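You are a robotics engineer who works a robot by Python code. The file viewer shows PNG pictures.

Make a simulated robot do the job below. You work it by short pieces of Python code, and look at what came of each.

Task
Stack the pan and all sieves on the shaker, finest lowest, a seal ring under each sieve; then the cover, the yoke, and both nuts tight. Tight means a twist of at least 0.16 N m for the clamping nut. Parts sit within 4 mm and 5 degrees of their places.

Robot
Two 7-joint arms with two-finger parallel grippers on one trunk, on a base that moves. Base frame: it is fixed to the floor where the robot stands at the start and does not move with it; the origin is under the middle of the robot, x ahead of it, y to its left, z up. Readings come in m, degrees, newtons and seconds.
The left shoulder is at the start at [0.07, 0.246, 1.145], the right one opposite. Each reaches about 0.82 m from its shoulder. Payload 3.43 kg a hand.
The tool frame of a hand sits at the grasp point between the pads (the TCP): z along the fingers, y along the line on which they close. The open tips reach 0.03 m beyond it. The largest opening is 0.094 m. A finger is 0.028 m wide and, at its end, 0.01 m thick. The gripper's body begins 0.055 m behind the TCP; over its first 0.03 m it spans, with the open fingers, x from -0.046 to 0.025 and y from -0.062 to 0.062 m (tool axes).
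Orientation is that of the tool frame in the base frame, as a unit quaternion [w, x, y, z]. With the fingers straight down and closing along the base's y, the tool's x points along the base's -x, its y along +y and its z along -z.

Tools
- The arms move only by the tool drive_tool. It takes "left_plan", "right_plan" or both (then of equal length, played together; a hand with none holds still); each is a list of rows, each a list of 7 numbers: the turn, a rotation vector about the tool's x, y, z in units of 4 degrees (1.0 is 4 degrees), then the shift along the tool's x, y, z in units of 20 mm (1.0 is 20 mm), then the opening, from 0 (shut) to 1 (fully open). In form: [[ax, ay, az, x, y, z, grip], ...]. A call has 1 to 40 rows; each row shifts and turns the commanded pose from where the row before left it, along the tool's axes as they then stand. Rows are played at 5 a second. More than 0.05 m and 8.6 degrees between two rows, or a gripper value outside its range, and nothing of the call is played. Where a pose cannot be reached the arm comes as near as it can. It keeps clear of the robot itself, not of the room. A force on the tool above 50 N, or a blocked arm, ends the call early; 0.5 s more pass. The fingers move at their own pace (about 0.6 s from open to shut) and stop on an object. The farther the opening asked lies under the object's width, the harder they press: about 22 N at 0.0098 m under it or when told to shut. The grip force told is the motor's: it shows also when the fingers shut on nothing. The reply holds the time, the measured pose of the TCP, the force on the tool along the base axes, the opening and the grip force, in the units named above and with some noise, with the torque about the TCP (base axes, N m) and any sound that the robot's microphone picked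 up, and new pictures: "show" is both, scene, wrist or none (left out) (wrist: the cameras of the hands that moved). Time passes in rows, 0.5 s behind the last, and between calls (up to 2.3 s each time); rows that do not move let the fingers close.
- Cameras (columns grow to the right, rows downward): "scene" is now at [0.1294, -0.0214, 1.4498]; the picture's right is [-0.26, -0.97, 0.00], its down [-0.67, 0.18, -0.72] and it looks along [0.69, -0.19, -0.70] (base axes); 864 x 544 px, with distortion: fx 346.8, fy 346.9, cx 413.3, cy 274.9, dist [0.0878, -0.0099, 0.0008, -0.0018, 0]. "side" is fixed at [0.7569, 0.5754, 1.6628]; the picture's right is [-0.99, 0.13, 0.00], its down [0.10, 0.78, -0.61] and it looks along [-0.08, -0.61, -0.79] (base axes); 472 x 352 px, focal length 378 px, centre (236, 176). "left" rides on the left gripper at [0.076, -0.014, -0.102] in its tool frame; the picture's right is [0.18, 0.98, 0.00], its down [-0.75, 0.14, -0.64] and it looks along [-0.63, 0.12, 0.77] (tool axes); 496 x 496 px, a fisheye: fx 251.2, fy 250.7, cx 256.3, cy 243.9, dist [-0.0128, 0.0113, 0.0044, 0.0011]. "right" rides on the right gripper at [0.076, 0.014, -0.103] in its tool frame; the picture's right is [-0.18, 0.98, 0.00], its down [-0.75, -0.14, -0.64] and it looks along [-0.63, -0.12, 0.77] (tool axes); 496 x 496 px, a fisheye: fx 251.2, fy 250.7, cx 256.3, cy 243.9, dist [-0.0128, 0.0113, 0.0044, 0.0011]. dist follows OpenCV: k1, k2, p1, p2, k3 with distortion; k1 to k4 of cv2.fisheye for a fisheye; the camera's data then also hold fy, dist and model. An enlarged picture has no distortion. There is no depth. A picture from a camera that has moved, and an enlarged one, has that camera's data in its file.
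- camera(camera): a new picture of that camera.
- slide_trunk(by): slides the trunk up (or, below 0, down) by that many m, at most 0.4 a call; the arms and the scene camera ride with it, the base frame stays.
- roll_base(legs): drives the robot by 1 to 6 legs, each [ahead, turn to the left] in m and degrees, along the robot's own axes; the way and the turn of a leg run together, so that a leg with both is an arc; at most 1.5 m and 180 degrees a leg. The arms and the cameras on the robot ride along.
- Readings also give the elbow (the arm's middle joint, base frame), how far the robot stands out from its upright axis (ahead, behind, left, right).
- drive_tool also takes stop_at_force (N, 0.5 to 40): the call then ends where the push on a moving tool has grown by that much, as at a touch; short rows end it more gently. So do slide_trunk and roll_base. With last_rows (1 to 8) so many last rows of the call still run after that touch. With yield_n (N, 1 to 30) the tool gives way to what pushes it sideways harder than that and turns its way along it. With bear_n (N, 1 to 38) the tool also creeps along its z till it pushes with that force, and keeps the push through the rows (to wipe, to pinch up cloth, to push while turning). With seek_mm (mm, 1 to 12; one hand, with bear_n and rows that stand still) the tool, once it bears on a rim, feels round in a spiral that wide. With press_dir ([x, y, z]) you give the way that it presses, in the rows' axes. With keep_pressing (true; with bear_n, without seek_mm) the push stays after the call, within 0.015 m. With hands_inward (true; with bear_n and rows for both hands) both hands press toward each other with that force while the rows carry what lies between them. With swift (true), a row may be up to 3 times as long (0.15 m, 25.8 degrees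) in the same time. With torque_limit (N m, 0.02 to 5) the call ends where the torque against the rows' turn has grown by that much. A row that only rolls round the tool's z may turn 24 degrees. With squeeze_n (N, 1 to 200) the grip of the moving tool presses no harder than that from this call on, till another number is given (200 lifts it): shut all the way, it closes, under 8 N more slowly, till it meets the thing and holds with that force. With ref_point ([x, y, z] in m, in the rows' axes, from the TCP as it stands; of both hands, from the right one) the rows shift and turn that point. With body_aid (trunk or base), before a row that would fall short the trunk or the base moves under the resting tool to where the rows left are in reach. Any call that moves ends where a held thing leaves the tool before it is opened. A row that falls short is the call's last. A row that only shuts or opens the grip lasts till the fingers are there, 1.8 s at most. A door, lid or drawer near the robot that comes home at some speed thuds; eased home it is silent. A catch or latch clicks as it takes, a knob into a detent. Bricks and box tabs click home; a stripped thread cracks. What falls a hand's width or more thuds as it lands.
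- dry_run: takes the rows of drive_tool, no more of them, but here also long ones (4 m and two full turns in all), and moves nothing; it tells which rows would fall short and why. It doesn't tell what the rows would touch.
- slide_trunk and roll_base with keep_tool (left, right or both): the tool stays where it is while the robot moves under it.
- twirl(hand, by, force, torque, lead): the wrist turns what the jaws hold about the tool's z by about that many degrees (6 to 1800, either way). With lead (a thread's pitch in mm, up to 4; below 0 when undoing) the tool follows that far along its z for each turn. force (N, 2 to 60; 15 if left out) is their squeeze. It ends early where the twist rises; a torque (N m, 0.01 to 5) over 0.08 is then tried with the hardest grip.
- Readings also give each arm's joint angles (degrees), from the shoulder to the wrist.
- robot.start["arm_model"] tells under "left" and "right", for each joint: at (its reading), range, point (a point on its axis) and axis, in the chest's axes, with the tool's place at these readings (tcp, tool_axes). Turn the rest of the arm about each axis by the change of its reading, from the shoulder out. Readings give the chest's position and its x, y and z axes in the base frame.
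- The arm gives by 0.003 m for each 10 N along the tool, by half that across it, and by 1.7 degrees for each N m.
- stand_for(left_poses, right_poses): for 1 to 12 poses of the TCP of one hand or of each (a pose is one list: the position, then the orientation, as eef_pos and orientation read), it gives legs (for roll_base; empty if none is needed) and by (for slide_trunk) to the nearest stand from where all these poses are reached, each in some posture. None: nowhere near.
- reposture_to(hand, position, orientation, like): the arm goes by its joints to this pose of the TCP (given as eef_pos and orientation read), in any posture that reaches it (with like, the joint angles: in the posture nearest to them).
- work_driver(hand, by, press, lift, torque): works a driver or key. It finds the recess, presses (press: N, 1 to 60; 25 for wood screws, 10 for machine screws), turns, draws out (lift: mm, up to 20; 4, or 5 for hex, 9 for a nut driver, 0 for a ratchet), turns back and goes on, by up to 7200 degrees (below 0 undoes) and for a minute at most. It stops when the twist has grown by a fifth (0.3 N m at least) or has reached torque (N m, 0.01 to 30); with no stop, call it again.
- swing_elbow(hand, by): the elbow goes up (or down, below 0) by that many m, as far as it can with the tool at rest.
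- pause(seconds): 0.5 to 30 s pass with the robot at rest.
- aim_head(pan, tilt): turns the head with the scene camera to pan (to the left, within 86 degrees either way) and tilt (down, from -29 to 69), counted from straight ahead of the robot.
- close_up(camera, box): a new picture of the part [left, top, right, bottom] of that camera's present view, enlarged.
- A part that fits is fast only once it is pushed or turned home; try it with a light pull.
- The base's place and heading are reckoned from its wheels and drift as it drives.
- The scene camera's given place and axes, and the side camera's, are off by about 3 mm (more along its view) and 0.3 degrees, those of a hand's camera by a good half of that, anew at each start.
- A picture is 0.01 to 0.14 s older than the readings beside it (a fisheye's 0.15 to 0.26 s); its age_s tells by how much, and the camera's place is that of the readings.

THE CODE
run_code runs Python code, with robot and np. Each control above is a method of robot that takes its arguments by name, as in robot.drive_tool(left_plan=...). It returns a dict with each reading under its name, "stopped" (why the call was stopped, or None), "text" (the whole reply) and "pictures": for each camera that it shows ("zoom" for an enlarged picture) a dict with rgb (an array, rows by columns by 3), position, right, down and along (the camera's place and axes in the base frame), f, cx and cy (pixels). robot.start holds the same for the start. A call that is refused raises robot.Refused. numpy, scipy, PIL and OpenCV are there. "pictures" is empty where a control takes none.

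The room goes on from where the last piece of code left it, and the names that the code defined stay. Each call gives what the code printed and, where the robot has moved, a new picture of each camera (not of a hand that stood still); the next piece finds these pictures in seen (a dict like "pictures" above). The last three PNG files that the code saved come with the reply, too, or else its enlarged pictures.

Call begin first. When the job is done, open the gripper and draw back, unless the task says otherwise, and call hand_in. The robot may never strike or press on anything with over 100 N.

Request:
begin()

```text
The code runs in /workdir/runs/start0.
time_s: 0.0
left_eef_pos: [0.5406, 0.2298, 1.1444]
left_orientation: [0.0, 0.0, 1.0, 0.0]
left_contact_force: [-0.1, 0.6, 0.2]
left_moment: [0.02, 0.01, 0.0]
left_opening: 0.0939
left_gripper_force: 0.0
left_joint angles: [156.2, 6.2, 9.1, 83.0, 16.3, -88.4, 34.5]
left_elbow: [0.2128, 0.2755, 1.397]
right_eef_pos: [0.3903, -0.1662, 1.0464]
right_orientation: [0.0, 0.0, 1.0, 0.0]
right_contact_force: [-0.1, -0.4, 0.3]
right_moment: [0.01, -0.02, -0.01]
right_opening: 0.0941
right_gripper_force: 0.0
right_joint angles: [162.8, 29.0, 29.5, 125.3, -20.2, -69.9, 66.2]
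right_elbow: [0.1711, -0.3758, 1.3878]
trunk travel left (down, up): [-0.725, 0.115]
robot x, y, heading: [-0.0024, 0.0023, 0.0]
stands out: [0.599, 0.272, 0.329, 0.448]
chest position: [0.0004, 0.0003, 1.1444]
chest axes: [[1.0, 0.0, -0.0001], [0.0, 1.0, 0.0], [0.0001, 0.0, 1.0]]
head pan, tilt: [-15.1, 44.1]
at 0 s; pictures: scene, right, left, side
```

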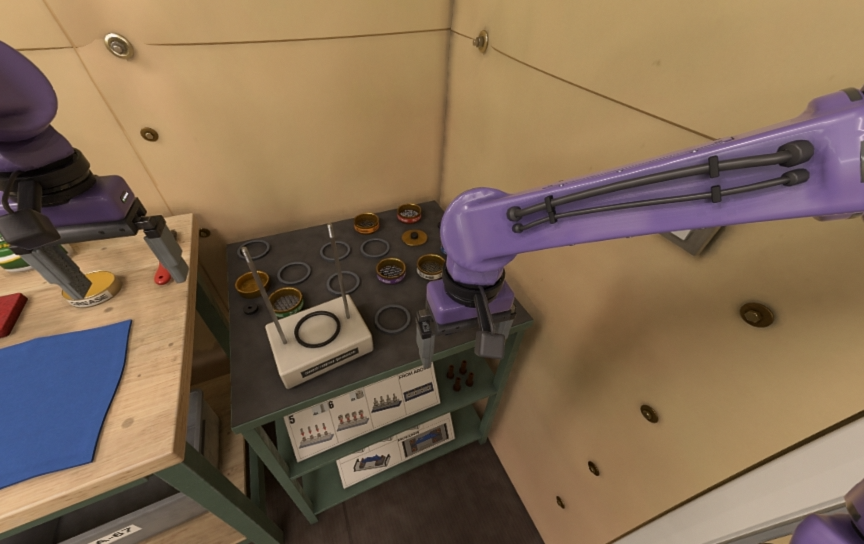

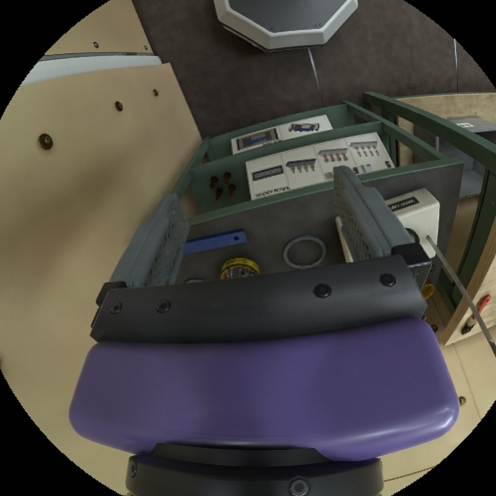

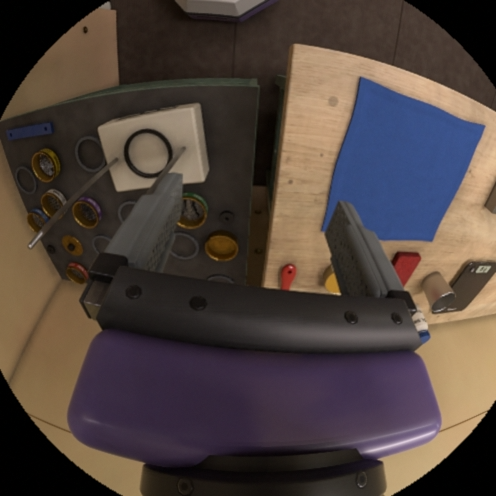

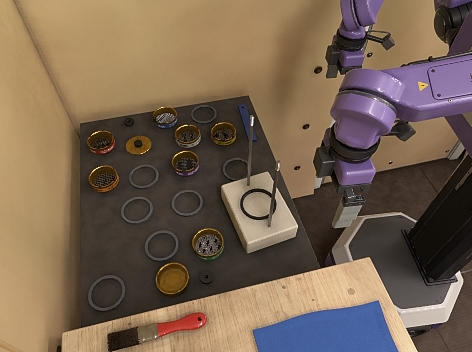

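```python
from PIL import Image
print(robot.start.keys())
print(robot.start['arm_model'])
for k,v in robot.start['pictures'].items():
    print(k, {kk:vv for kk,vv in v.items() if kk!='rgb'})
r1=robot.close_up(camera='side', box=[70,90,300,320])
r2=robot.close_up(camera='scene', box=[220,190,460,400])
print(r1['text']); print({kk:vv for kk,vv in r1['pictures']['zoom'].items() if kk!='rgb'}, r1['pictures']['zoom']['rgb'].shape)
```

```text
dict_keys(['stopped', 'text', 'time_s', 'left_eef_pos', 'left_orientation', 'left_contact_force', 'left_moment', 'left_opening', 'left_gripper_force', 'left_joint angles', 'left_elbow', 'right_eef_pos', 'right_orientation', 'right_contact_force', 'right_moment', 'right_opening', 'right_gripper_force', 'right_joint angles', 'right_elbow', 'trunk travel left (down, up)', 'robot x, y, heading', 'stands out', 'chest position', 'chest axes', 'head pan, tilt', 'pictures', 'arm_model'])
{'left': {'at': [156.17, 6.18, 9.07, 83.04, 16.32, -88.43, 34.48], 'range': [[-66.0, 170.0], [-23.0, 147.0], [-147.0, 147.0], [2.0, 144.0], [-164.0, 164.0], [-164.0, 164.0], [-172.0, 172.0]], 'point': [[0.0698, 0.1771, 0.0001], [0.0698, 0.2463, 0.0001], [0.1047, 0.2556, 0.0791], [0.2131, 0.2728, 0.252], [0.3236, 0.2613, 0.2513], [0.5401, 0.2289, 0.1898], [0.5402, 0.2289, 0.1348]], 'axis': [[0.0, -1.0, 0.0], [-0.9148, 0.0, 0.4038], [-0.4015, -0.1077, -0.9095], [0.1013, 0.9817, -0.161], [-0.9522, 0.1426, 0.2702], [-0.4903, -0.7139, 0.4999], [-0.0006, -0.0001, 1.0]], 'slides': [False, False, False, False, False, False, False], 'tcp': [0.5402, 0.2289, -0.0002], 'tool_axes': [[-1.0, -0.0002, -0.0006], [-0.0002, 1.0, 0.0001], [0.0006, 0.0001, -1.0]]}, 'right': {'at': [162.82, 28.96, 29.47, 125.28, -20.22, -69.86, 66.21], 'range': [[-66.0, 170.0], [-23.0, 147.0], [-147.0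, 147.0], [2.0, 144.0], [-164.0, 164.0], [-164.0, 164.0], [-172.0, 172.0]], 'point': [[0.0698, -0.1771, 0.0001], [0.0698, -0.2463, 0.0001], [0.0923, -0.2883, 0.0727], [0.1714, -0.3737, 0.2413], [0.256, -0.3105, 0.2067], [0.3895, -0.167, 0.0914], [0.3896, -0.1669, 0.0364]], 'axis': [[0.0, -1.0, 0.0], [0.9554, 0.0, -0.2952], [0.2583, -0.4842, 0.836], [-0.3456, 0.7618, 0.548], [0.5872, 0.631, -0.5069], [0.7936, -0.3472, -0.4997], [0.0012, 0.0012, -1.0]], 'slides': [False, False, False, False, False, False, False], 'tcp': [0.3897, -0.1667, -0.0986], 'tool_axes': [[-1.0, -0.0018, -0.0012], [-0.0018, 1.0, 0.0012], [0.0012, 0.0012, -1.0]]}}
scene {'position': array([ 0.1294, -0.0214,  1.4498]), 'right': array([-0.2611, -0.9653,  0.    ]), 'down': array([-0.6722,  0.1818, -0.7177]), 'along': array([ 0.6928, -0.1874, -0.6964]), 'f': 346.8, 'cx': 413.3, 'cy': 274.9, 'fy': 346.9, 'dist': array([ 0.0878, -0.0099,  0.0008, -0.0018,  0.    ]), 'model': 'radial', 'age_s': 0.046}
right {'position': array([ 0.3137, -0.1528,  1.1491]), 'right': array([0.1819, 0.9833, 0.003 ]), 'down': array([ 0.7534, -0.1413,  0.6422]), 'along': array([ 0.6319, -0.1146, -0.7666]), 'f': 251.2, 'cx': 256.3, 'cy': 243.9, 'fy': 250.7, 'dist': array([-0.0128,  0.0113,  0.0044,  0.0011]), 'model': 'fisheye', 'age_s': 0.181}
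left {'position': array([0.4641, 0.2146, 1.2456]), 'right': array([-0.1835,  0.9831,  0.001 ]), 'down': array([0.7531, 0.14  , 0.6428]), 'along': array([ 0.6318,  0.1187, -0.766 ]), 'f': 251.2, 'cx': 256.3, 'cy': 243.9, 'fy': 250.7, 'dist': array([-0.0128,  0.0113,  0.0044,  0.0011]), 'model': 'fisheye', 'age_s': 0.229}
side {'position': array([0.7569, 0.5754, 1.6628]), 'right': array([-0.9916,  0.1295,  0.    ]), 'down': array([ 0.1023,  0.7836, -0.6128]), 'along': array([-0.0793, -0.6077, -0.7902]), 'f': 377.9, 'cx': 236.0, 'cy': 176.0, 'age_s': 0.041}
1.53 times; it has an f, cx and cy of its own
{'position': array([0.7569, 0.5754, 1.6628]), 'right': array([-0.9916,  0.1295,  0.    ]), 'down': array([ 0.1023,  0.7836, -0.6128]), 'along': array([-0.0793, -0.6077, -0.7902]), 'f': 578.3, 'cx': 314.1, 'cy': 131.6, 'age_s': 0.041} (352, 472, 3)
at 0 s; pictures: 002_zoom.png, 003_zoom.png
```

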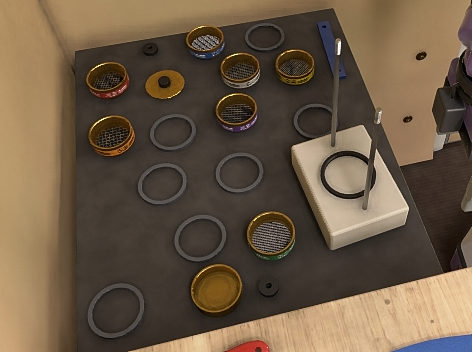

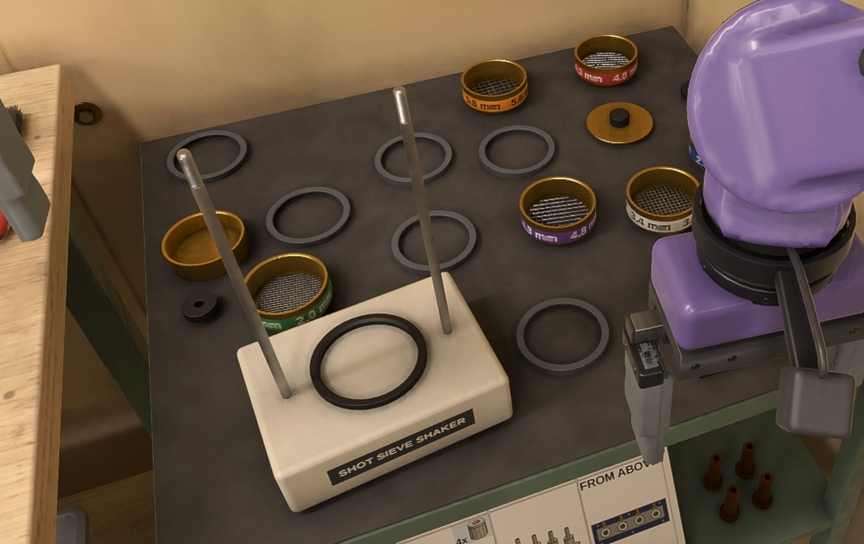

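```python
import cv2
from scipy.spatial.transform import Rotation as Rot
from scipy.optimize import least_squares
def Rcam(c): 
    R=np.array([c['right'],c['down'],c['along']],float)
    u,s,vt=np.linalg.svd(R); return u@vt
def proj(c,P):
    P=np.atleast_2d(np.array(P,float)); X=(P-np.array(c['position']))@Rcam(c).T
    fx=c['f']; fy=c.get('fy',fx); m=c.get('model')
    if m=='fisheye':
        r=np.hypot(X[:,0],X[:,1]); th=np.arctan2(r,X[:,2]); k=c['dist']
        td=th*(1+k[0]*th**2+k[1]*th**4+k[2]*th**6+k[3]*th**8)
        s=td/np.maximum(r,1e-12); x=X[:,0]*s; y=X[:,1]*s
    else:
        x=X[:,0]/X[:,2]; y=X[:,1]/X[:,2]
        if m=='radial':
            k1,k2,p1,p2,k3=c['dist']; r2=x*x+y*y; d=1+k1*r2+k2*r2**2+k3*r2**3
            x,y=x*d+2*p1*x*y+p2*(r2+2*x*x), y*d+p1*(r2+2*y*y)+2*p2*x*y
    return np.c_[fx*x+c['cx'],fy*y+c['cy']]
def ray(c,uv):
    uv=np.atleast_2d(np.array(uv,float)); fx=c['f']; fy=c.get('fy',fx); m=c.get('model')
    x=(uv[:,0]-c['cx'])/fx; y=(uv[:,1]-c['cy'])/fy
    if m=='fisheye':
        td=np.hypot(x,y); th=td.copy(); k=c['dist']
        for _ in range(20): th=td/(1+k[0]*th**2+k[1]*th**4+k[2]*th**6+k[3]*th**8)
        s=np.sin(th)/np.maximum(td,1e-12); X=np.c_[x*s,y*s,np.cos(th)]
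    else:
        if m=='radial':
            k1,k2,p1,p2,k3=c['dist']; x0,y0=x.copy(),y.copy()
            for _ in range(30):
                r2=x*x+y*y; d=1+k1*r2+k2*r2**2+k3*r2**3
                x,y=(x0-(2*p1*x*y+p2*(r2+2*x*x)))/d,(y0-(p1*(r2+2*y*y)+2*p2*x*y))/d
        X=np.c_[x,y,np.ones_like(x)]; X/=np.linalg.norm(X,axis=1)[:,None]
    return X@Rcam(c)
def onz(c,uv,z):
    d=ray(c,uv); p=np.array(c['position']); t=(z-p[2])/d[:,2]; return p+d*t[:,None]
def tri(obs):
    A=np.zeros((3,3)); b=np.zeros(3)
    for c,uv in obs:
        d=ray(c,uv)[0]; M=np.eye(3)-np.outer(d,d); A+=M; b+=M@np.array(c['position'])
    P=np.linalg.solve(A,b)
    return P,[np.round(proj(c,P)[0]-uv,1).tolist() for c,uv in obs]
np.set_printoptions(precision=4,suppress=True,linewidth=160)
zs=r1['pictures']['zoom']; zc=r2['pictures']['zoom']
for n,a,b in [('ringfar',(116,310),(207,156)),('ring near',(318,120),(562,335)),('ring',(173,131),(516,151)),('cover knob',(165,80),(619,113)),('nut',(268,286),(199,303)),('rodL top',(379,110),(184,152)),('rodR top',(338,41),(399,89)),('rodL base',(365,207),(286,396)),('rodR base',(333,145),(447,332)),('seat',(348,174),(368,359)),('pan rim',(216,285),(203,237)),('green rim',(271,232),(287,282)),('red rim',(107,76),(606,52))]:
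    print(n,*tri([(zs,a),(zc,b)]))
z1=robot.close_up(camera='side', box=[80,98,180,198])
z2=robot.close_up(camera='side', box=[160,90,270,190])
z3=robot.close_up(camera='side', box=[140,200,240,300])
```

```text
ringfar [1.0126 0.2157 0.7913] [[2.4, 3.1], [3.4, -4.3]]
ring near [ 0.6558 -0.1145  0.7927] [[1.8, 2.4], [3.4, -5.3]]
ring [ 0.9324 -0.1233  0.7909] [[2.0, 3.1], [3.2, -5.3]]
cover knob [ 0.9496 -0.2482  0.8048] [[1.1, 2.0], [1.9, -3.3]]
nut [0.7781 0.2094 0.798 ] [[2.3, 2.6], [4.0, -4.5]]
rodL top [0.6118 0.1195 1.0961] [[1.8, 2.2], [3.7, -4.6]]
rodR top [ 0.6444 -0.0129  1.0953] [[1.2, 2.1], [2.7, -4.3]]
rodL base [0.6097 0.1183 0.8475] [[2.9, 2.9], [5.5, -6.8]]
rodR base [ 0.6429 -0.0135  0.8451] [[2.1, 2.6], [4.0, -5.7]]
seat [0.6274 0.0528 0.8499] [[2.3, 2.6], [4.4, -5.9]]
pan rim [0.8562 0.2049 0.8116] [[3.0, 3.5], [4.7, -5.7]]
green rim [0.7658 0.1252 0.8158] [[1.9, 2.2], [3.2, -4.1]]
red rim [ 1.0617 -0.2624  0.8156] [[1.4, 2.5], [2.1, -3.9]]
at 0 s; pictures: 004_zoom.png, 005_zoom.png, 006_zoom.png
```

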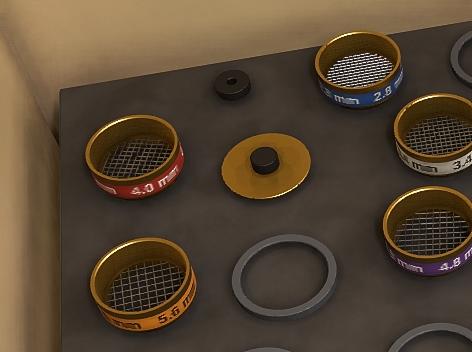

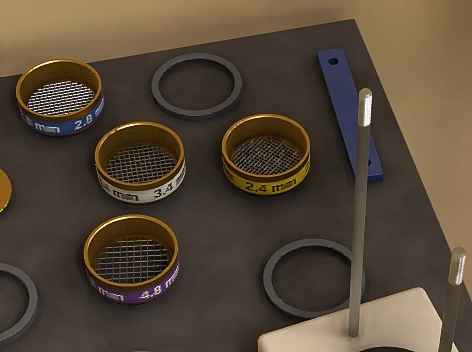

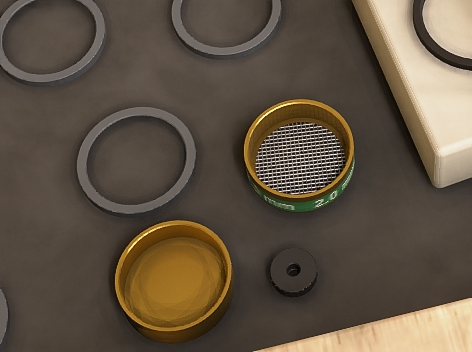

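```python
S0=robot.start['pictures']
sc=S0['scene']; sd=S0['side']
zt=0.787
print('cart corners scene', onz(sc,[(226,244),(232,428),(533,321),(436,201)],zt))
print('cart corners side', onz(sd,[(80,124),(248,96),(318,262)],zt))
print('bench', tri([(sc,(193,214)),(sd,(62,334))]), tri([(sc,(183,461)),(sd,(370,258))]))
print('floor cart leg', onz(sc,[(312,523),(483,443),(546,544),(490,435)],0))
for z in (0.15,0.2,0.25,0.3):
    print(z,'base',onz(S0['right'],[(216,14),(267,44),(322,36),(356,4)],z).round(3).tolist(), onz(sd,[(331,250),(360,215),(398,213),(405,308),(447,308)],z).round(3).tolist())
def zp(c,pts,z): return onz(c,pts,z).round(4)
print(zp(z1['pictures']['zoom'],[(133,150),(142,271),(358,57),(231,80),(266,166),(284,275)],0.815))
print(zp(z2['pictures']['zoom'],[(263,143),(140,152),(131,248)],0.815))
print(zp(z2['pictures']['zoom'],[(196,84),(314,278),(333,61),(371,163)],0.792))
print(zp(z3['pictures']['zoom'],[(77,165),(196,155),(136,107),(137,212)],0.792))
print(zp(z3['pictures']['zoom'],[(115,278),(232,268),(244,152),(354,146)],0.815))
```

```text
cart corners scene [[ 1.0585  0.297   0.787 ]
 [ 0.486   0.2268  0.787 ]
 [ 0.5613 -0.435   0.787 ]
 [ 1.1265 -0.3735  0.787 ]]
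cart corners side [[ 1.1489 -0.3786  0.787 ]
 [ 0.5812 -0.4449  0.787 ]
 [ 0.5014  0.1974  0.787 ]]
bench (array([1.0589, 0.3326, 0.9014]), [[1.3, -1.5], [1.6, 2.1]]) (array([0.4083, 0.248 , 0.8831]), [[3.3, -3.3], [2.0, 1.2]])
floor cart leg [[ 0.5039  0.2293  0.    ]
 [ 0.5811 -0.4291  0.    ]
 [ 0.2521 -0.5013  0.    ]
 [ 0.6018 -0.4685  0.    ]]
0.15 base [[0.063, -0.249, 0.15], [0.22, -0.093, 0.15], [0.21, 0.112, 0.15], [0.079, 0.263, 0.15]] [[0.244, -0.125, 0.15], [0.058, -0.283, 0.15], [-0.123, -0.271, 0.15], [0.023, 0.16, 0.15], [-0.143, 0.181, 0.15]]
0.2 base [[0.075, -0.244, 0.2], [0.225, -0.096, 0.2], [0.215, 0.099, 0.2], [0.091, 0.243, 0.2]] [[0.261, -0.102, 0.2], [0.081, -0.255, 0.2], [-0.094, -0.243, 0.2], [0.048, 0.173, 0.2], [-0.113, 0.194, 0.2]]
0.25 base [[0.088, -0.239, 0.25], [0.23, -0.099, 0.25], [0.22, 0.086, 0.25], [0.103, 0.222, 0.25]] [[0.278, -0.079, 0.25], [0.104, -0.226, 0.25], [-0.065, -0.215, 0.25], [0.072, 0.187, 0.25], [-0.083, 0.207, 0.25]]
0.3 base [[0.101, -0.234, 0.3], [0.234, -0.102, 0.3], [0.225, 0.073, 0.3], [0.115, 0.201, 0.3]] [[0.295, -0.056, 0.3], [0.128, -0.198, 0.3], [-0.036, -0.187, 0.3], [0.096, 0.201, 0.3], [-0.054, 0.22, 0.3]]
[[ 1.0647 -0.2662  0.815 ]
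 [ 1.0457 -0.1291  0.815 ]
 [ 0.8689 -0.3588  0.815 ]
 [ 0.9839 -0.3433  0.815 ]
 [ 0.9494 -0.2321  0.815 ]
 [ 0.9318 -0.1101  0.815 ]]
[[ 0.6899 -0.2602  0.815 ]
 [ 0.7989 -0.2632  0.815 ]
 [ 0.8121 -0.153   0.815 ]]
[[ 0.7427 -0.3688  0.792 ]
 [ 0.6627 -0.1198  0.792 ]
 [ 0.6092 -0.3838  0.792 ]
 [ 0.5942 -0.2452  0.792 ]]
[[0.9292 0.1022 0.792 ]
 [0.8435 0.1052 0.792 ]
 [0.8864 0.0596 0.792 ]
 [0.8865 0.1447 0.792 ]]
[[0.8981 0.202  0.815 ]
 [0.8205 0.205  0.815 ]
 [0.8074 0.1197 0.815 ]
 [0.7296 0.1251 0.815 ]]
at 0 s; pictures: none, as the robot has not moved
```

```python
def save(img,name):
    if isinstance(img,dict): img=img['rgb']
    Image.fromarray(np.asarray(img).astype(np.uint8)).save(name)
h1=robot.aim_head(pan=-70,tilt=50); save(h1['pictures']['scene'],'h1.png')
h2=robot.aim_head(pan=60,tilt=50); save(h2['pictures']['scene'],'h2.png')
h3=robot.aim_head(pan=0,tilt=69); save(h3['pictures']['scene'],'h3.png')
print(h3['text'])
```

```text
time_s: 5.8
left_eef_pos: [0.5406, 0.2299, 1.1443]
left_orientation: [0.0, 0.0, 1.0, 0.0]
left_contact_force: [-0.7, 0.4, -0.4]
left_moment: [0.02, 0.0, -0.02]
left_opening: 0.0939
left_gripper_force: 0.1
left_joint angles: [156.2, 6.2, 9.1, 83.0, 16.3, -88.4, 34.5]
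left_elbow: [0.2128, 0.2755, 1.397]
right_eef_pos: [0.3903, -0.1662, 1.0464]
right_orientation: [0.0, 0.0, 1.0, 0.0]
right_contact_force: [-0.7, 0.2, 0.3]
right_moment: [-0.02, 0.0, -0.03]
right_opening: 0.0941
right_gripper_force: 0.1
right_joint angles: [162.8, 29.0, 29.5, 125.3, -20.2, -69.9, 66.2]
right_elbow: [0.1711, -0.3758, 1.3878]
trunk travel left (down, up): [-0.725, 0.115]
robot x, y, heading: [-0.0024, 0.0023, 0.0]
stands out: [0.599, 0.272, 0.329, 0.448]
chest position: [0.0004, 0.0003, 1.1444]
chest axes: [[1.0, 0.0, -0.0001], [0.0, 1.0, 0.0], [0.0001, 0.0, 1.0]]
head pan, tilt: [0.1, 68.8]
at 6 s; pictures: scene, side, h1.png, h2.png, h3.png
```

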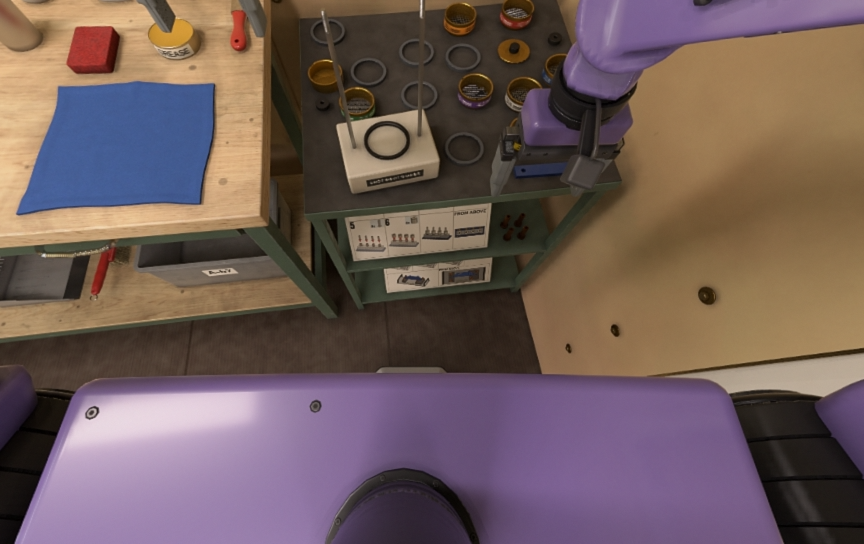

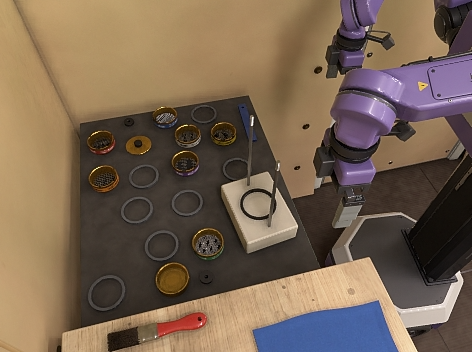

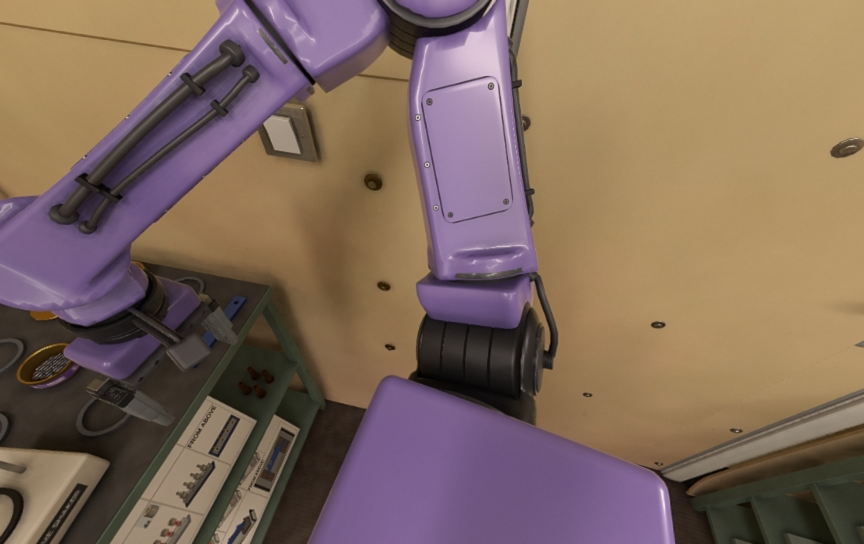

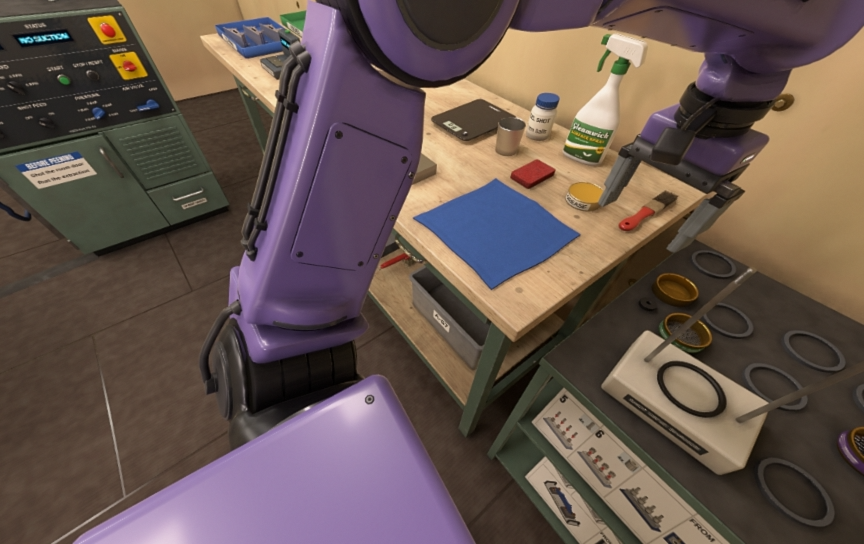

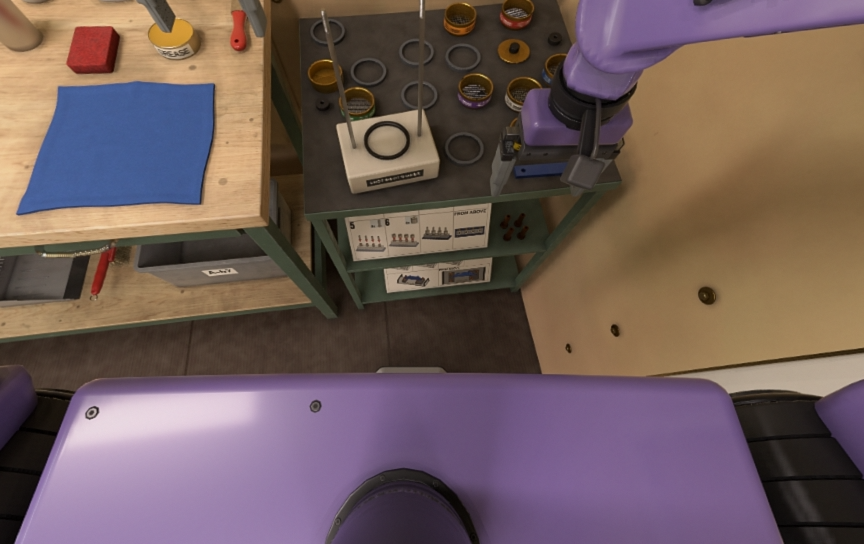

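```python
c3=h3['pictures']['scene']; c1=h1['pictures']['scene']; c2=h2['pictures']['scene']
print('wall floor',onz(c3,[(521,292),(541,373)],0), onz(c1,[(326,401),(365,409),(662,478)],0))
print('wall bolt',tri([(c3,(707,295)),(c1,(373,182)),(sc,(757,314))]))
print('wall bolt',tri([(c3,(616,330)),(c1,(384,286)),(sc,(649,413))]))
print('cart legs',onz(c3,[(361,308),(517,292)],0),'bench leg',onz(c3,[(331,318)],0),onz(c2,[(465,436)],0))
print('bench corner',tri([(c3,(268,220)),(c2,(516,337)),(sc,(184,461))]))
print('bench far corner',tri([(c2,(706,195)),(sc,(193,214))]))
print('bench edge',onz(c3,[(0,237),(268,220),(264,20)],0.89))
print('cart corner',tri([(c3,(305,213)),(c2,(543,359)),(sc,(232,428))]),tri([(c3,(622,182)),(c1,(272,286)),(sc,(533,321))]))
print('spray', tri([(c2,(630,38)),(c2,(630,38))]) if 0 else onz(c2,[(585,160)],0.89))
a=robot.close_up(camera='side', box=[290,60,450,240])
b=robot.close_up(camera='side', box=[310,0,410,90])
```

```text
wall floor [[ 0.5796 -0.46    0.    ]
 [ 0.2482 -0.4978  0.    ]] [[ 0.596  -0.4516  0.    ]
 [ 0.4319 -0.4756  0.    ]
 [-0.6455 -0.6376  0.    ]]
wall bolt (array([0.0846, 0.0132, 1.4757]), [[-217.2, -18.7], [214.9, -85.2], [-205.4, -152.7]])
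wall bolt (array([ 0.0956, -0.0121,  1.4654]), [[-294.8, -4.2], [310.5, -179.5], [-234.5, -266.6]])
cart legs [[ 0.5069  0.2215  0.    ]
 [ 0.5795 -0.4431  0.    ]] bench leg [[0.4642 0.343  0.    ]] [[0.4619 0.3136 0.    ]]
bench corner (array([0.3988, 0.2425, 0.9045]), [[-0.4, 2.6], [1.0, 1.1], [-1.4, -3.0]])
bench far corner (array([1.009 , 0.3179, 0.9231]), [[1.1, -1.5], [0.8, 1.3]])
bench edge [[0.3744 0.6434 0.89  ]
 [0.4122 0.2494 0.89  ]
 [0.8945 0.3191 0.89  ]]
cart corner (array([0.4628, 0.2114, 0.8252]), [[0.1, 1.4], [1.8, -1.9], [0.5, 1.3]]) (array([ 0.5574, -0.4333,  0.7958]), [[-0.3, -0.4], [0.3, 1.4], [1.1, -0.9]])
spray [[0.942  0.5893 0.89  ]]
at 6 s; pictures: 011_zoom.png, 012_zoom.png
```

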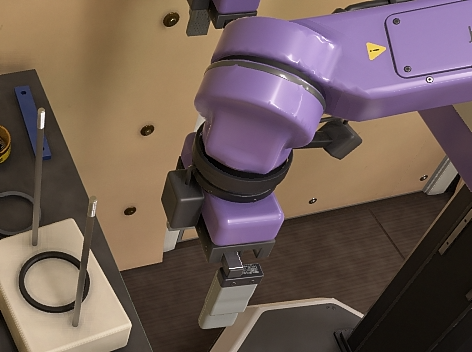

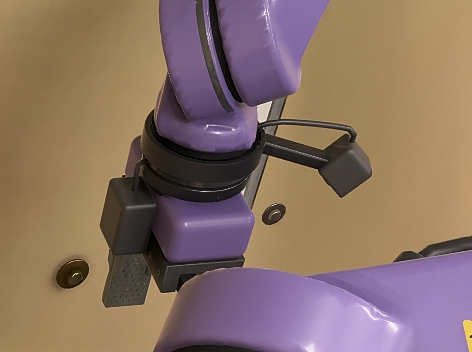

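```python
AM=robot.start['arm_model']
ST={'r':h3}
def q2R(q): return Rot.from_quat([q[1],q[2],q[3],q[0]]).as_matrix()
def R2q(R):
    x,y,z,w=Rot.from_matrix(R).as_quat(); return [w,x,y,z]
def fk_all(hand,q,cp=None,cR=None):
    m=AM[hand]; T=np.eye(4)
    if cp is not None: T[:3,3]=cp; T[:3,:3]=cR
    pts=[];axs=[]
    for i in range(7):
        p=np.array(m['point'][i]); a=np.array(m['axis'][i]); a=a/np.linalg.norm(a)
        pts.append(T[:3,:3]@p+T[:3,3]); axs.append(T[:3,:3]@a)
        R=Rot.from_rotvec(a*np.radians(q[i]-m['at'][i])).as_matrix(); M=np.eye(4); M[:3,:3]=R; M[:3,3]=p-R@p
        T=T@M
    tcp=T[:3,:3]@np.array(m['tcp'])+T[:3,3]; Rt=T[:3,:3]@np.array(m['tool_axes']).T
    return np.array(pts),np.array(axs),tcp,Rt
def chest(r): return np.array(r['chest position']),np.array(r['chest axes']).T
def armgeo(r,hand): return fk_all(hand,r[hand+'_joint angles'],*chest(r))
def circ(c,n,r,N=72):
    n=np.array(n,float); n/=np.linalg.norm(n); a=np.cross(n,[1,0.01,0.02]); a/=np.linalg.norm(a); b=np.cross(n,a)
    t=np.linspace(0,2*np.pi,N); return np.array(c)+r*(np.outer(np.cos(t),a)+np.outer(np.sin(t),b))
def overlay(cam,curves,scale=2,col=(0,255,0),pts=None):
    im=cv2.resize(np.ascontiguousarray(cam['rgb']).astype(np.uint8),None,fx=scale,fy=scale,interpolation=cv2.INTER_CUBIC)
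    for cu in curves:
        uv=(proj(cam,cu)+0.5)*scale-0.5
        cv2.polylines(im,[np.round(uv*16).astype(np.int32)],False,col,1,cv2.LINE_AA,4)
    if pts is not None:
        for p in (proj(cam,pts)+0.5)*scale-0.5: cv2.circle(im,(int(round(p[0])),int(round(p[1]))),2,(255,0,0),-1)
    return im
def boxc(p,R,lo,hi):
    out=[]
    for z in (lo[2],hi[2]): out.append([p+R@np.array([x,y,z]) for x,y in [(lo[0],lo[1]),(hi[0],lo[1]),(hi[0],hi[1]),(lo[0],hi[1]),(lo[0],lo[1])]])
    for x in (lo[0],hi[0]):
        for y in (lo[1],hi[1]): out.append([p+R@np.array([x,y,lo[2]]),p+R@np.array([x,y,hi[2]])])
    return out
def wristcurves(r,hand):
    P,A,tcp,Rt=armgeo(r,hand); a6=A[5]*np.sign(-A[5]@Rt[:,2]); W=P[5]
    cs=[circ(W+a6*s,a6,0.047) for s in (-0.02,0.02,0.06)]
    cs+=[circ(tcp-Rt[:,2]*0.13,Rt[:,2],0.042)]
    cs+=boxc(tcp,Rt,(-0.025,-0.062,-0.085),(0.025,0.062,-0.055))
    return cs
save(overlay(a['pictures']['zoom'],wristcurves(h3,'left')),'o1.png')
save(overlay(b['pictures']['zoom'],wristcurves(h3,'right')),'o2.png')
h4=robot.aim_head(pan=-20,tilt=45)
z=robot.close_up(camera='scene',box=[340,150,560,380])
save(overlay(z['pictures']['zoom'],wristcurves(h4,'right'),scale=1),'o3.png')
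print(armgeo(h4,'right'))
```

```text
(array([[ 0.0702, -0.1768,  1.1445],
       [ 0.0702, -0.246 ,  1.1445],
       [ 0.0927, -0.2881,  1.2171],
       [ 0.1719, -0.3736,  1.3856],
       [ 0.2564, -0.3103,  1.351 ],
       [ 0.3898, -0.1667,  1.2357],
       [ 0.3899, -0.1666,  1.1807]]), array([[ 0.    , -1.    ,  0.    ],
       [ 0.9553,  0.    , -0.2956],
       [ 0.2586, -0.4848,  0.8355],
       [-0.3457,  0.7612,  0.5487],
       [ 0.5867,  0.6316, -0.5068],
       [ 0.7933, -0.3466, -0.5005],
       [ 0.0003,  0.0015, -1.    ]]), array([ 0.3898, -0.1663,  1.0457]), array([[-1.    , -0.0026,  0.0003],
       [-0.0026,  1.    ,  0.0015],
       [-0.0003,  0.0015, -1.    ]]))
at 7 s; pictures: scene, side, o1.png, o2.png, o3.png
```

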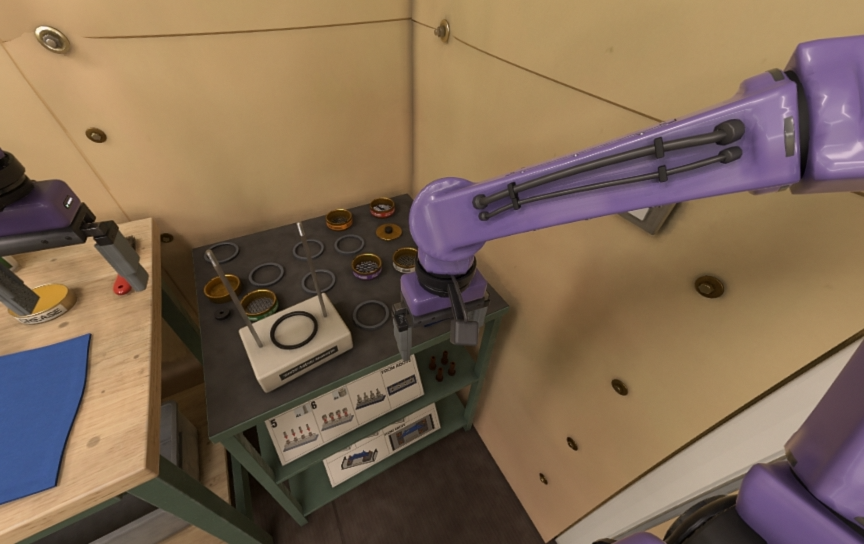

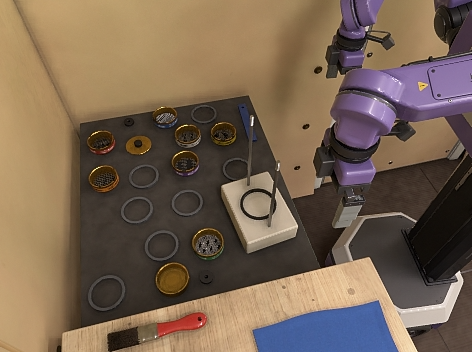

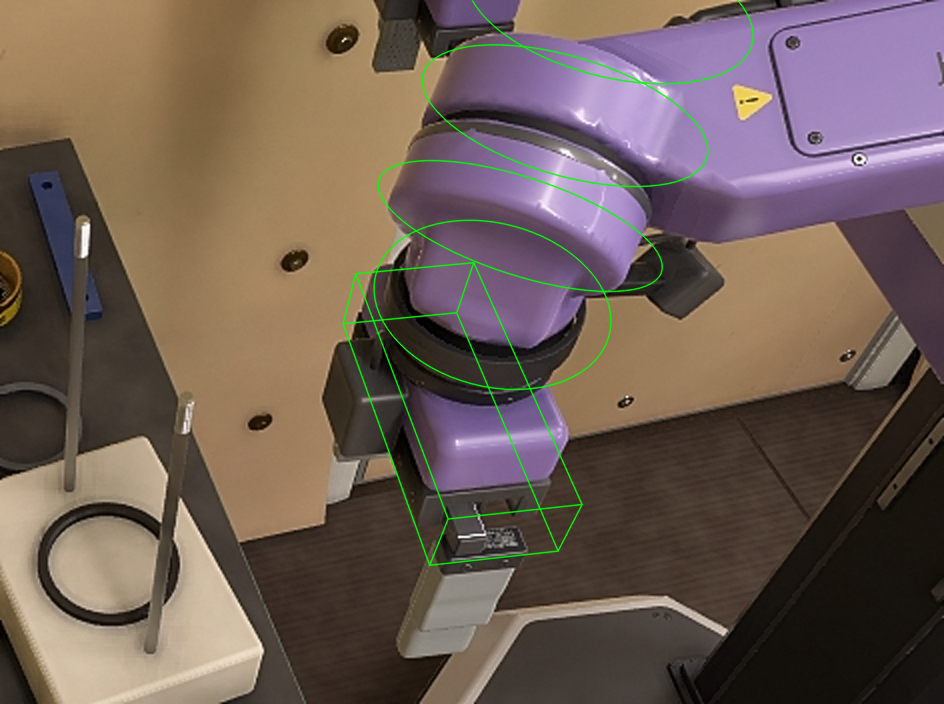

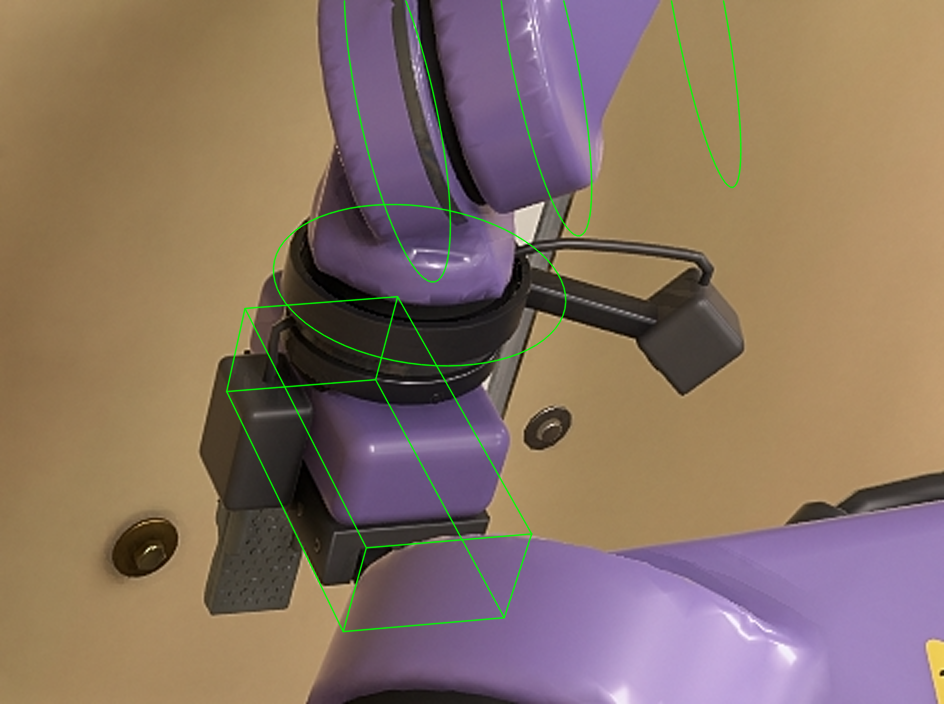

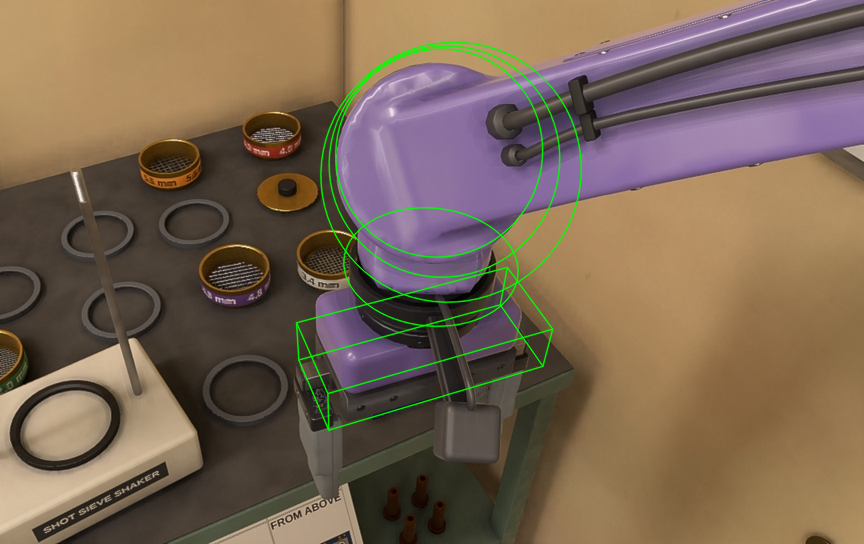

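```python
G={'left':1.0,'right':1.0}
def upd(r): ST['r']=r; return r
def pose(hand='right',r=None):
    r=r or ST['r']; return np.array(r[hand+'_eef_pos']),q2R(r[hand+'_orientation'])
def Rdown(yaw,tilt=0,tdir=0):
    # yaw: azimuth (deg) of the tool's +x (camera side); tilt: fingers lean toward azimuth tdir
    a=np.radians(yaw); x=np.array([np.cos(a),np.sin(a),0]); z=np.array([0,0,-1.]); R=np.c_[x,np.cross(z,x),z]
    if tilt:
        t=np.radians(tdir); R=Rot.from_rotvec(np.radians(tilt)*np.array([np.sin(t),-np.cos(t),0])).as_matrix()@R
    return R
def yawof(R): return np.degrees(np.arctan2(R[1,0],R[0,0]))
def mkrows(p0,R0,p1,R1,g,step=0.025,astep=6,ease=True,nmin=1):
    p1=np.array(p1,float); rv=Rot.from_matrix(R0.T@R1).as_rotvec()
    n=max(nmin,int(np.ceil(max(np.linalg.norm(p1-p0)/step,np.degrees(np.linalg.norm(rv))/astep)-1e-6)))
    w=np.ones(n)
    if ease and n>=3: w=np.r_[0.35,0.7,np.ones(n-2),0.7,0.35]
    s=np.r_[0,np.cumsum(w)/w.sum()]; rows=[]
    for i in range(len(w)):
        Ri=R0@Rot.from_rotvec(rv*s[i]).as_matrix(); d=s[i+1]-s[i]
        rows.append(list(np.degrees(rv*d)/4)+list(Ri.T@((p1-p0)*d)/0.02)+[g])
    return [[float(x) for x in r] for r in rows]
def rep(r=None,hand='right'):
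    r=r or ST['r']; p,R=pose(hand,r)
    print(f"t={r['time_s']} p={p} yaw={yawof(R):.1f} z={R[:,2].round(3)} F={r[hand+'_contact_force']} M={r[hand+'_moment']} op={r[hand+'_opening']} gf={r[hand+'_gripper_force']} stop={r['stopped']}")
    print('    q',r[hand+'_joint angles'],'elb',r[hand+'_elbow'],'wallgap %.3f'%wallgap(r[hand+'_elbow']),'base',r['robot x, y, heading'],'cz',r['chest position'][2])
    ex=[l for l in r['text'].split('\n') if not any(l.startswith(k) for k in ('time_s','left_','right_','trunk travel','robot x','stands out','chest','head pan'))]
    if ex: print('    TEXT:',ex)
def wallgap(p): return (p[1]-(-0.535+0.13*p[0]))*0.99
def drive(rows,hand='right',**kw):
    r=None
    for i in range(0,len(rows),40):
        r=upd(robot.drive_tool(**{hand+'_plan':rows[i:i+40]},**kw))
        if r['stopped']: break
    G[hand]=rows[-1][6]
    return r
def move(p1,R1=None,hand='right',g=None,step=0.025,astep=6,quiet=False,**kw):
    p0,R0=pose(hand); R1=R0 if R1 is None else R1; g=G[hand] if g is None else g
    r=drive(mkrows(p0,R0,p1,R1,g,step,astep),hand,**kw)
    if not quiet: rep(r,hand)
    return r
def dry(p1,R1,hand='right'):
    p0,R0=pose(hand); rows=mkrows(p0,R0,p1,R1,G[hand],0.04,8,ease=False)
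    r=robot.dry_run(**{hand+'_plan':rows[:40]}); return r['text']
upd(robot.slide_trunk(by=0.08)); rep()
p,R=pose(); 
print(dry(p+[0,-0.03,0.07],Rdown(180)))
move(p+[0,-0.03,0.07],Rdown(180))
```

```text
t=8.6 p=[ 0.3899 -0.1663  1.1255] yaw=180.0 z=[-0.002  0.    -1.   ] F=[0.3, 0.5, -0.3] M=[0.0, -0.02, -0.01] op=0.0941 gf=0.1 stop=None
    q [162.8, 29.0, 29.5, 125.2, -20.1, -70.0, 66.2] elb [0.1749, -0.371, 1.4644] wallgap 0.140 base [-0.0024, 0.0023, 0.0] cz 1.2234
every row is in reach
t=10.3 p=[ 0.3881 -0.1959  1.1963] yaw=180.0 z=[ 0.  0. -1.] F=[0.7, -0.3, 0.1] M=[-0.02, 0.0, 0.01] op=0.0941 gf=0.0 stop=None
    q [162.0, 45.4, 40.4, 121.1, -17.6, -95.9, 79.2] elb [0.1554, -0.4377, 1.4229] wallgap 0.076 base [-0.0024, 0.0023, 0.0] cz 1.2253
    TEXT: ["right joints allow a turn about the tool's z of: [100.0, -310.0]"]
at 10 s; pictures: scene, right, left, side
```

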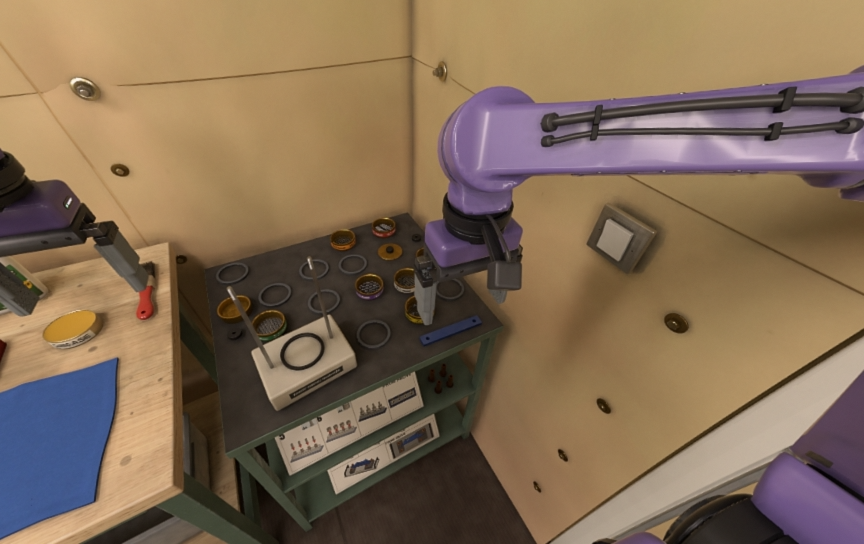

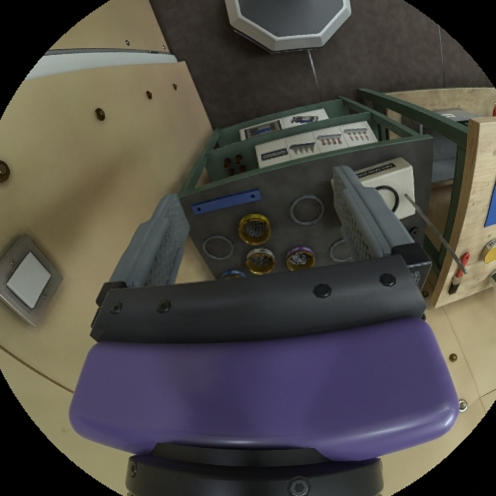

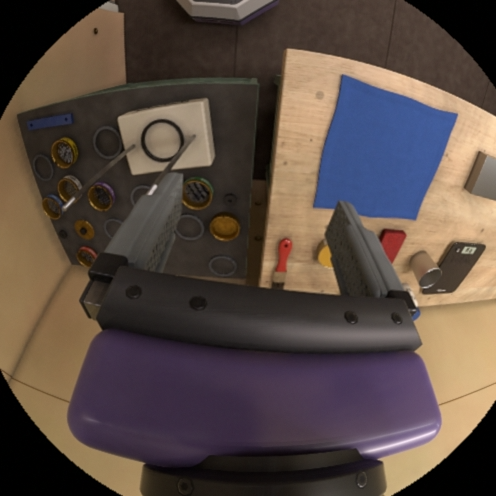

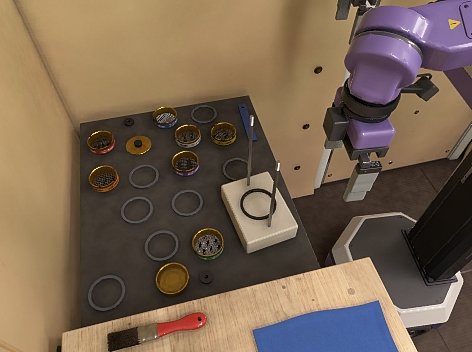

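```python
print(ST['r']['stands out'])
p,R=pose()
move(p+[0.04,0.04,-0.02],Rdown(180)); print(ST['r']['stands out'])
upd(robot.swing_elbow(hand='right',by=0.03)); rep(); print(ST['r']['stands out'])
```

```text
[0.599, 0.272, 0.329, 0.516]
t=11.9 p=[ 0.4279 -0.1551  1.1773] yaw=180.0 z=[-0.002 -0.002 -1.   ] F=[-0.4, 0.0, 0.3] M=[0.04, 0.03, 0.0] op=0.0941 gf=0.1 stop=None
    q [150.0, 37.0, 46.5, 113.0, -21.1, -90.8, 79.0] elb [0.2142, -0.4031, 1.425] wallgap 0.103 base [-0.0024, 0.0023, 0.0] cz 1.2252
    TEXT: ["right joints allow a turn about the tool's z of: [120.0, -310.0]"]
[0.598, 0.272, 0.329, 0.48]
t=13.0 p=[ 0.4293 -0.1575  1.1763] yaw=180.0 z=[-0.002  0.    -1.   ] F=[0.6, 0.1, -0.8] M=[0.0, 0.04, -0.01] op=0.0941 gf=0.0 stop=None
    q [157.5, 30.1, 37.3, 113.0, -15.4, -83.5, 69.9] elb [0.1898, -0.3748, 1.4521] wallgap 0.134 base [-0.0024, 0.0023, 0.0] cz 1.2249
[0.599, 0.272, 0.328, 0.452]
at 13 s; pictures: scene, right, side
```

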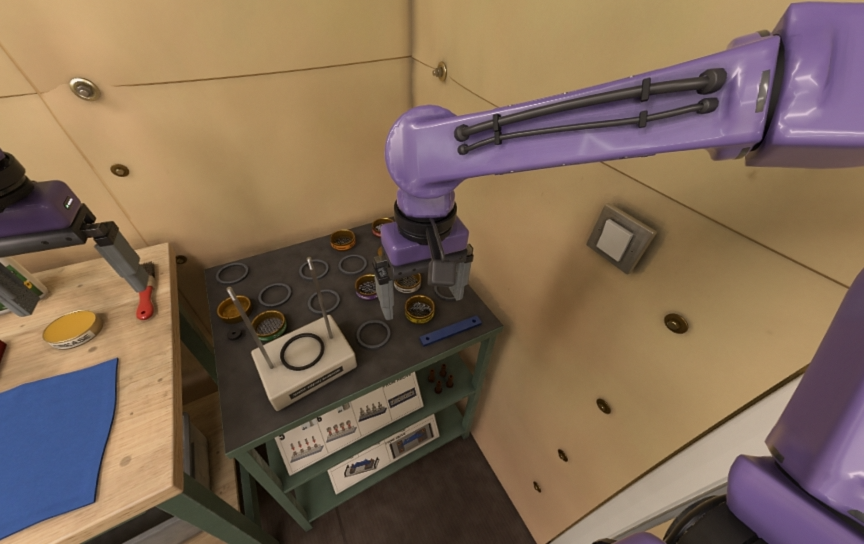

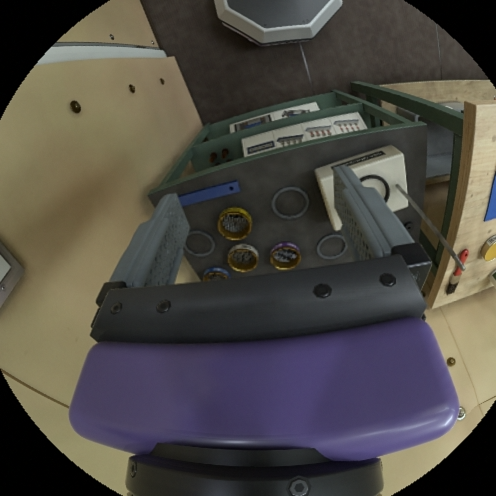

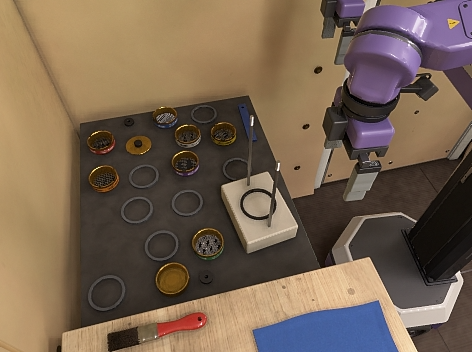

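```python
upd(robot.roll_base(legs=[[0,10],[0.18,0],[0,32]])); rep(); print(ST['r']['stands out'])
upd(robot.aim_head(pan=-48,tilt=55))
print(armgeo(ST['r'],'right')[0][1])
```

```text
t=17.0 p=[0.5967 0.2154 1.1771] yaw=-136.3 z=[-0.003  0.003 -1.   ] F=[0.3, -0.7, 0.2] M=[0.01, 0.02, 0.02] op=0.0941 gf=0.1 stop=None
    q [157.6, 30.0, 37.3, 112.8, -15.2, -83.6, 69.9] elb [0.5709, -0.1082, 1.4556] wallgap 0.349 base [0.1736, 0.0386, 43.5] cz 1.2245
[0.599, 0.272, 0.327, 0.452]
[ 0.398  -0.0982  1.2251]
at 18 s; pictures: scene, right, left, side
```

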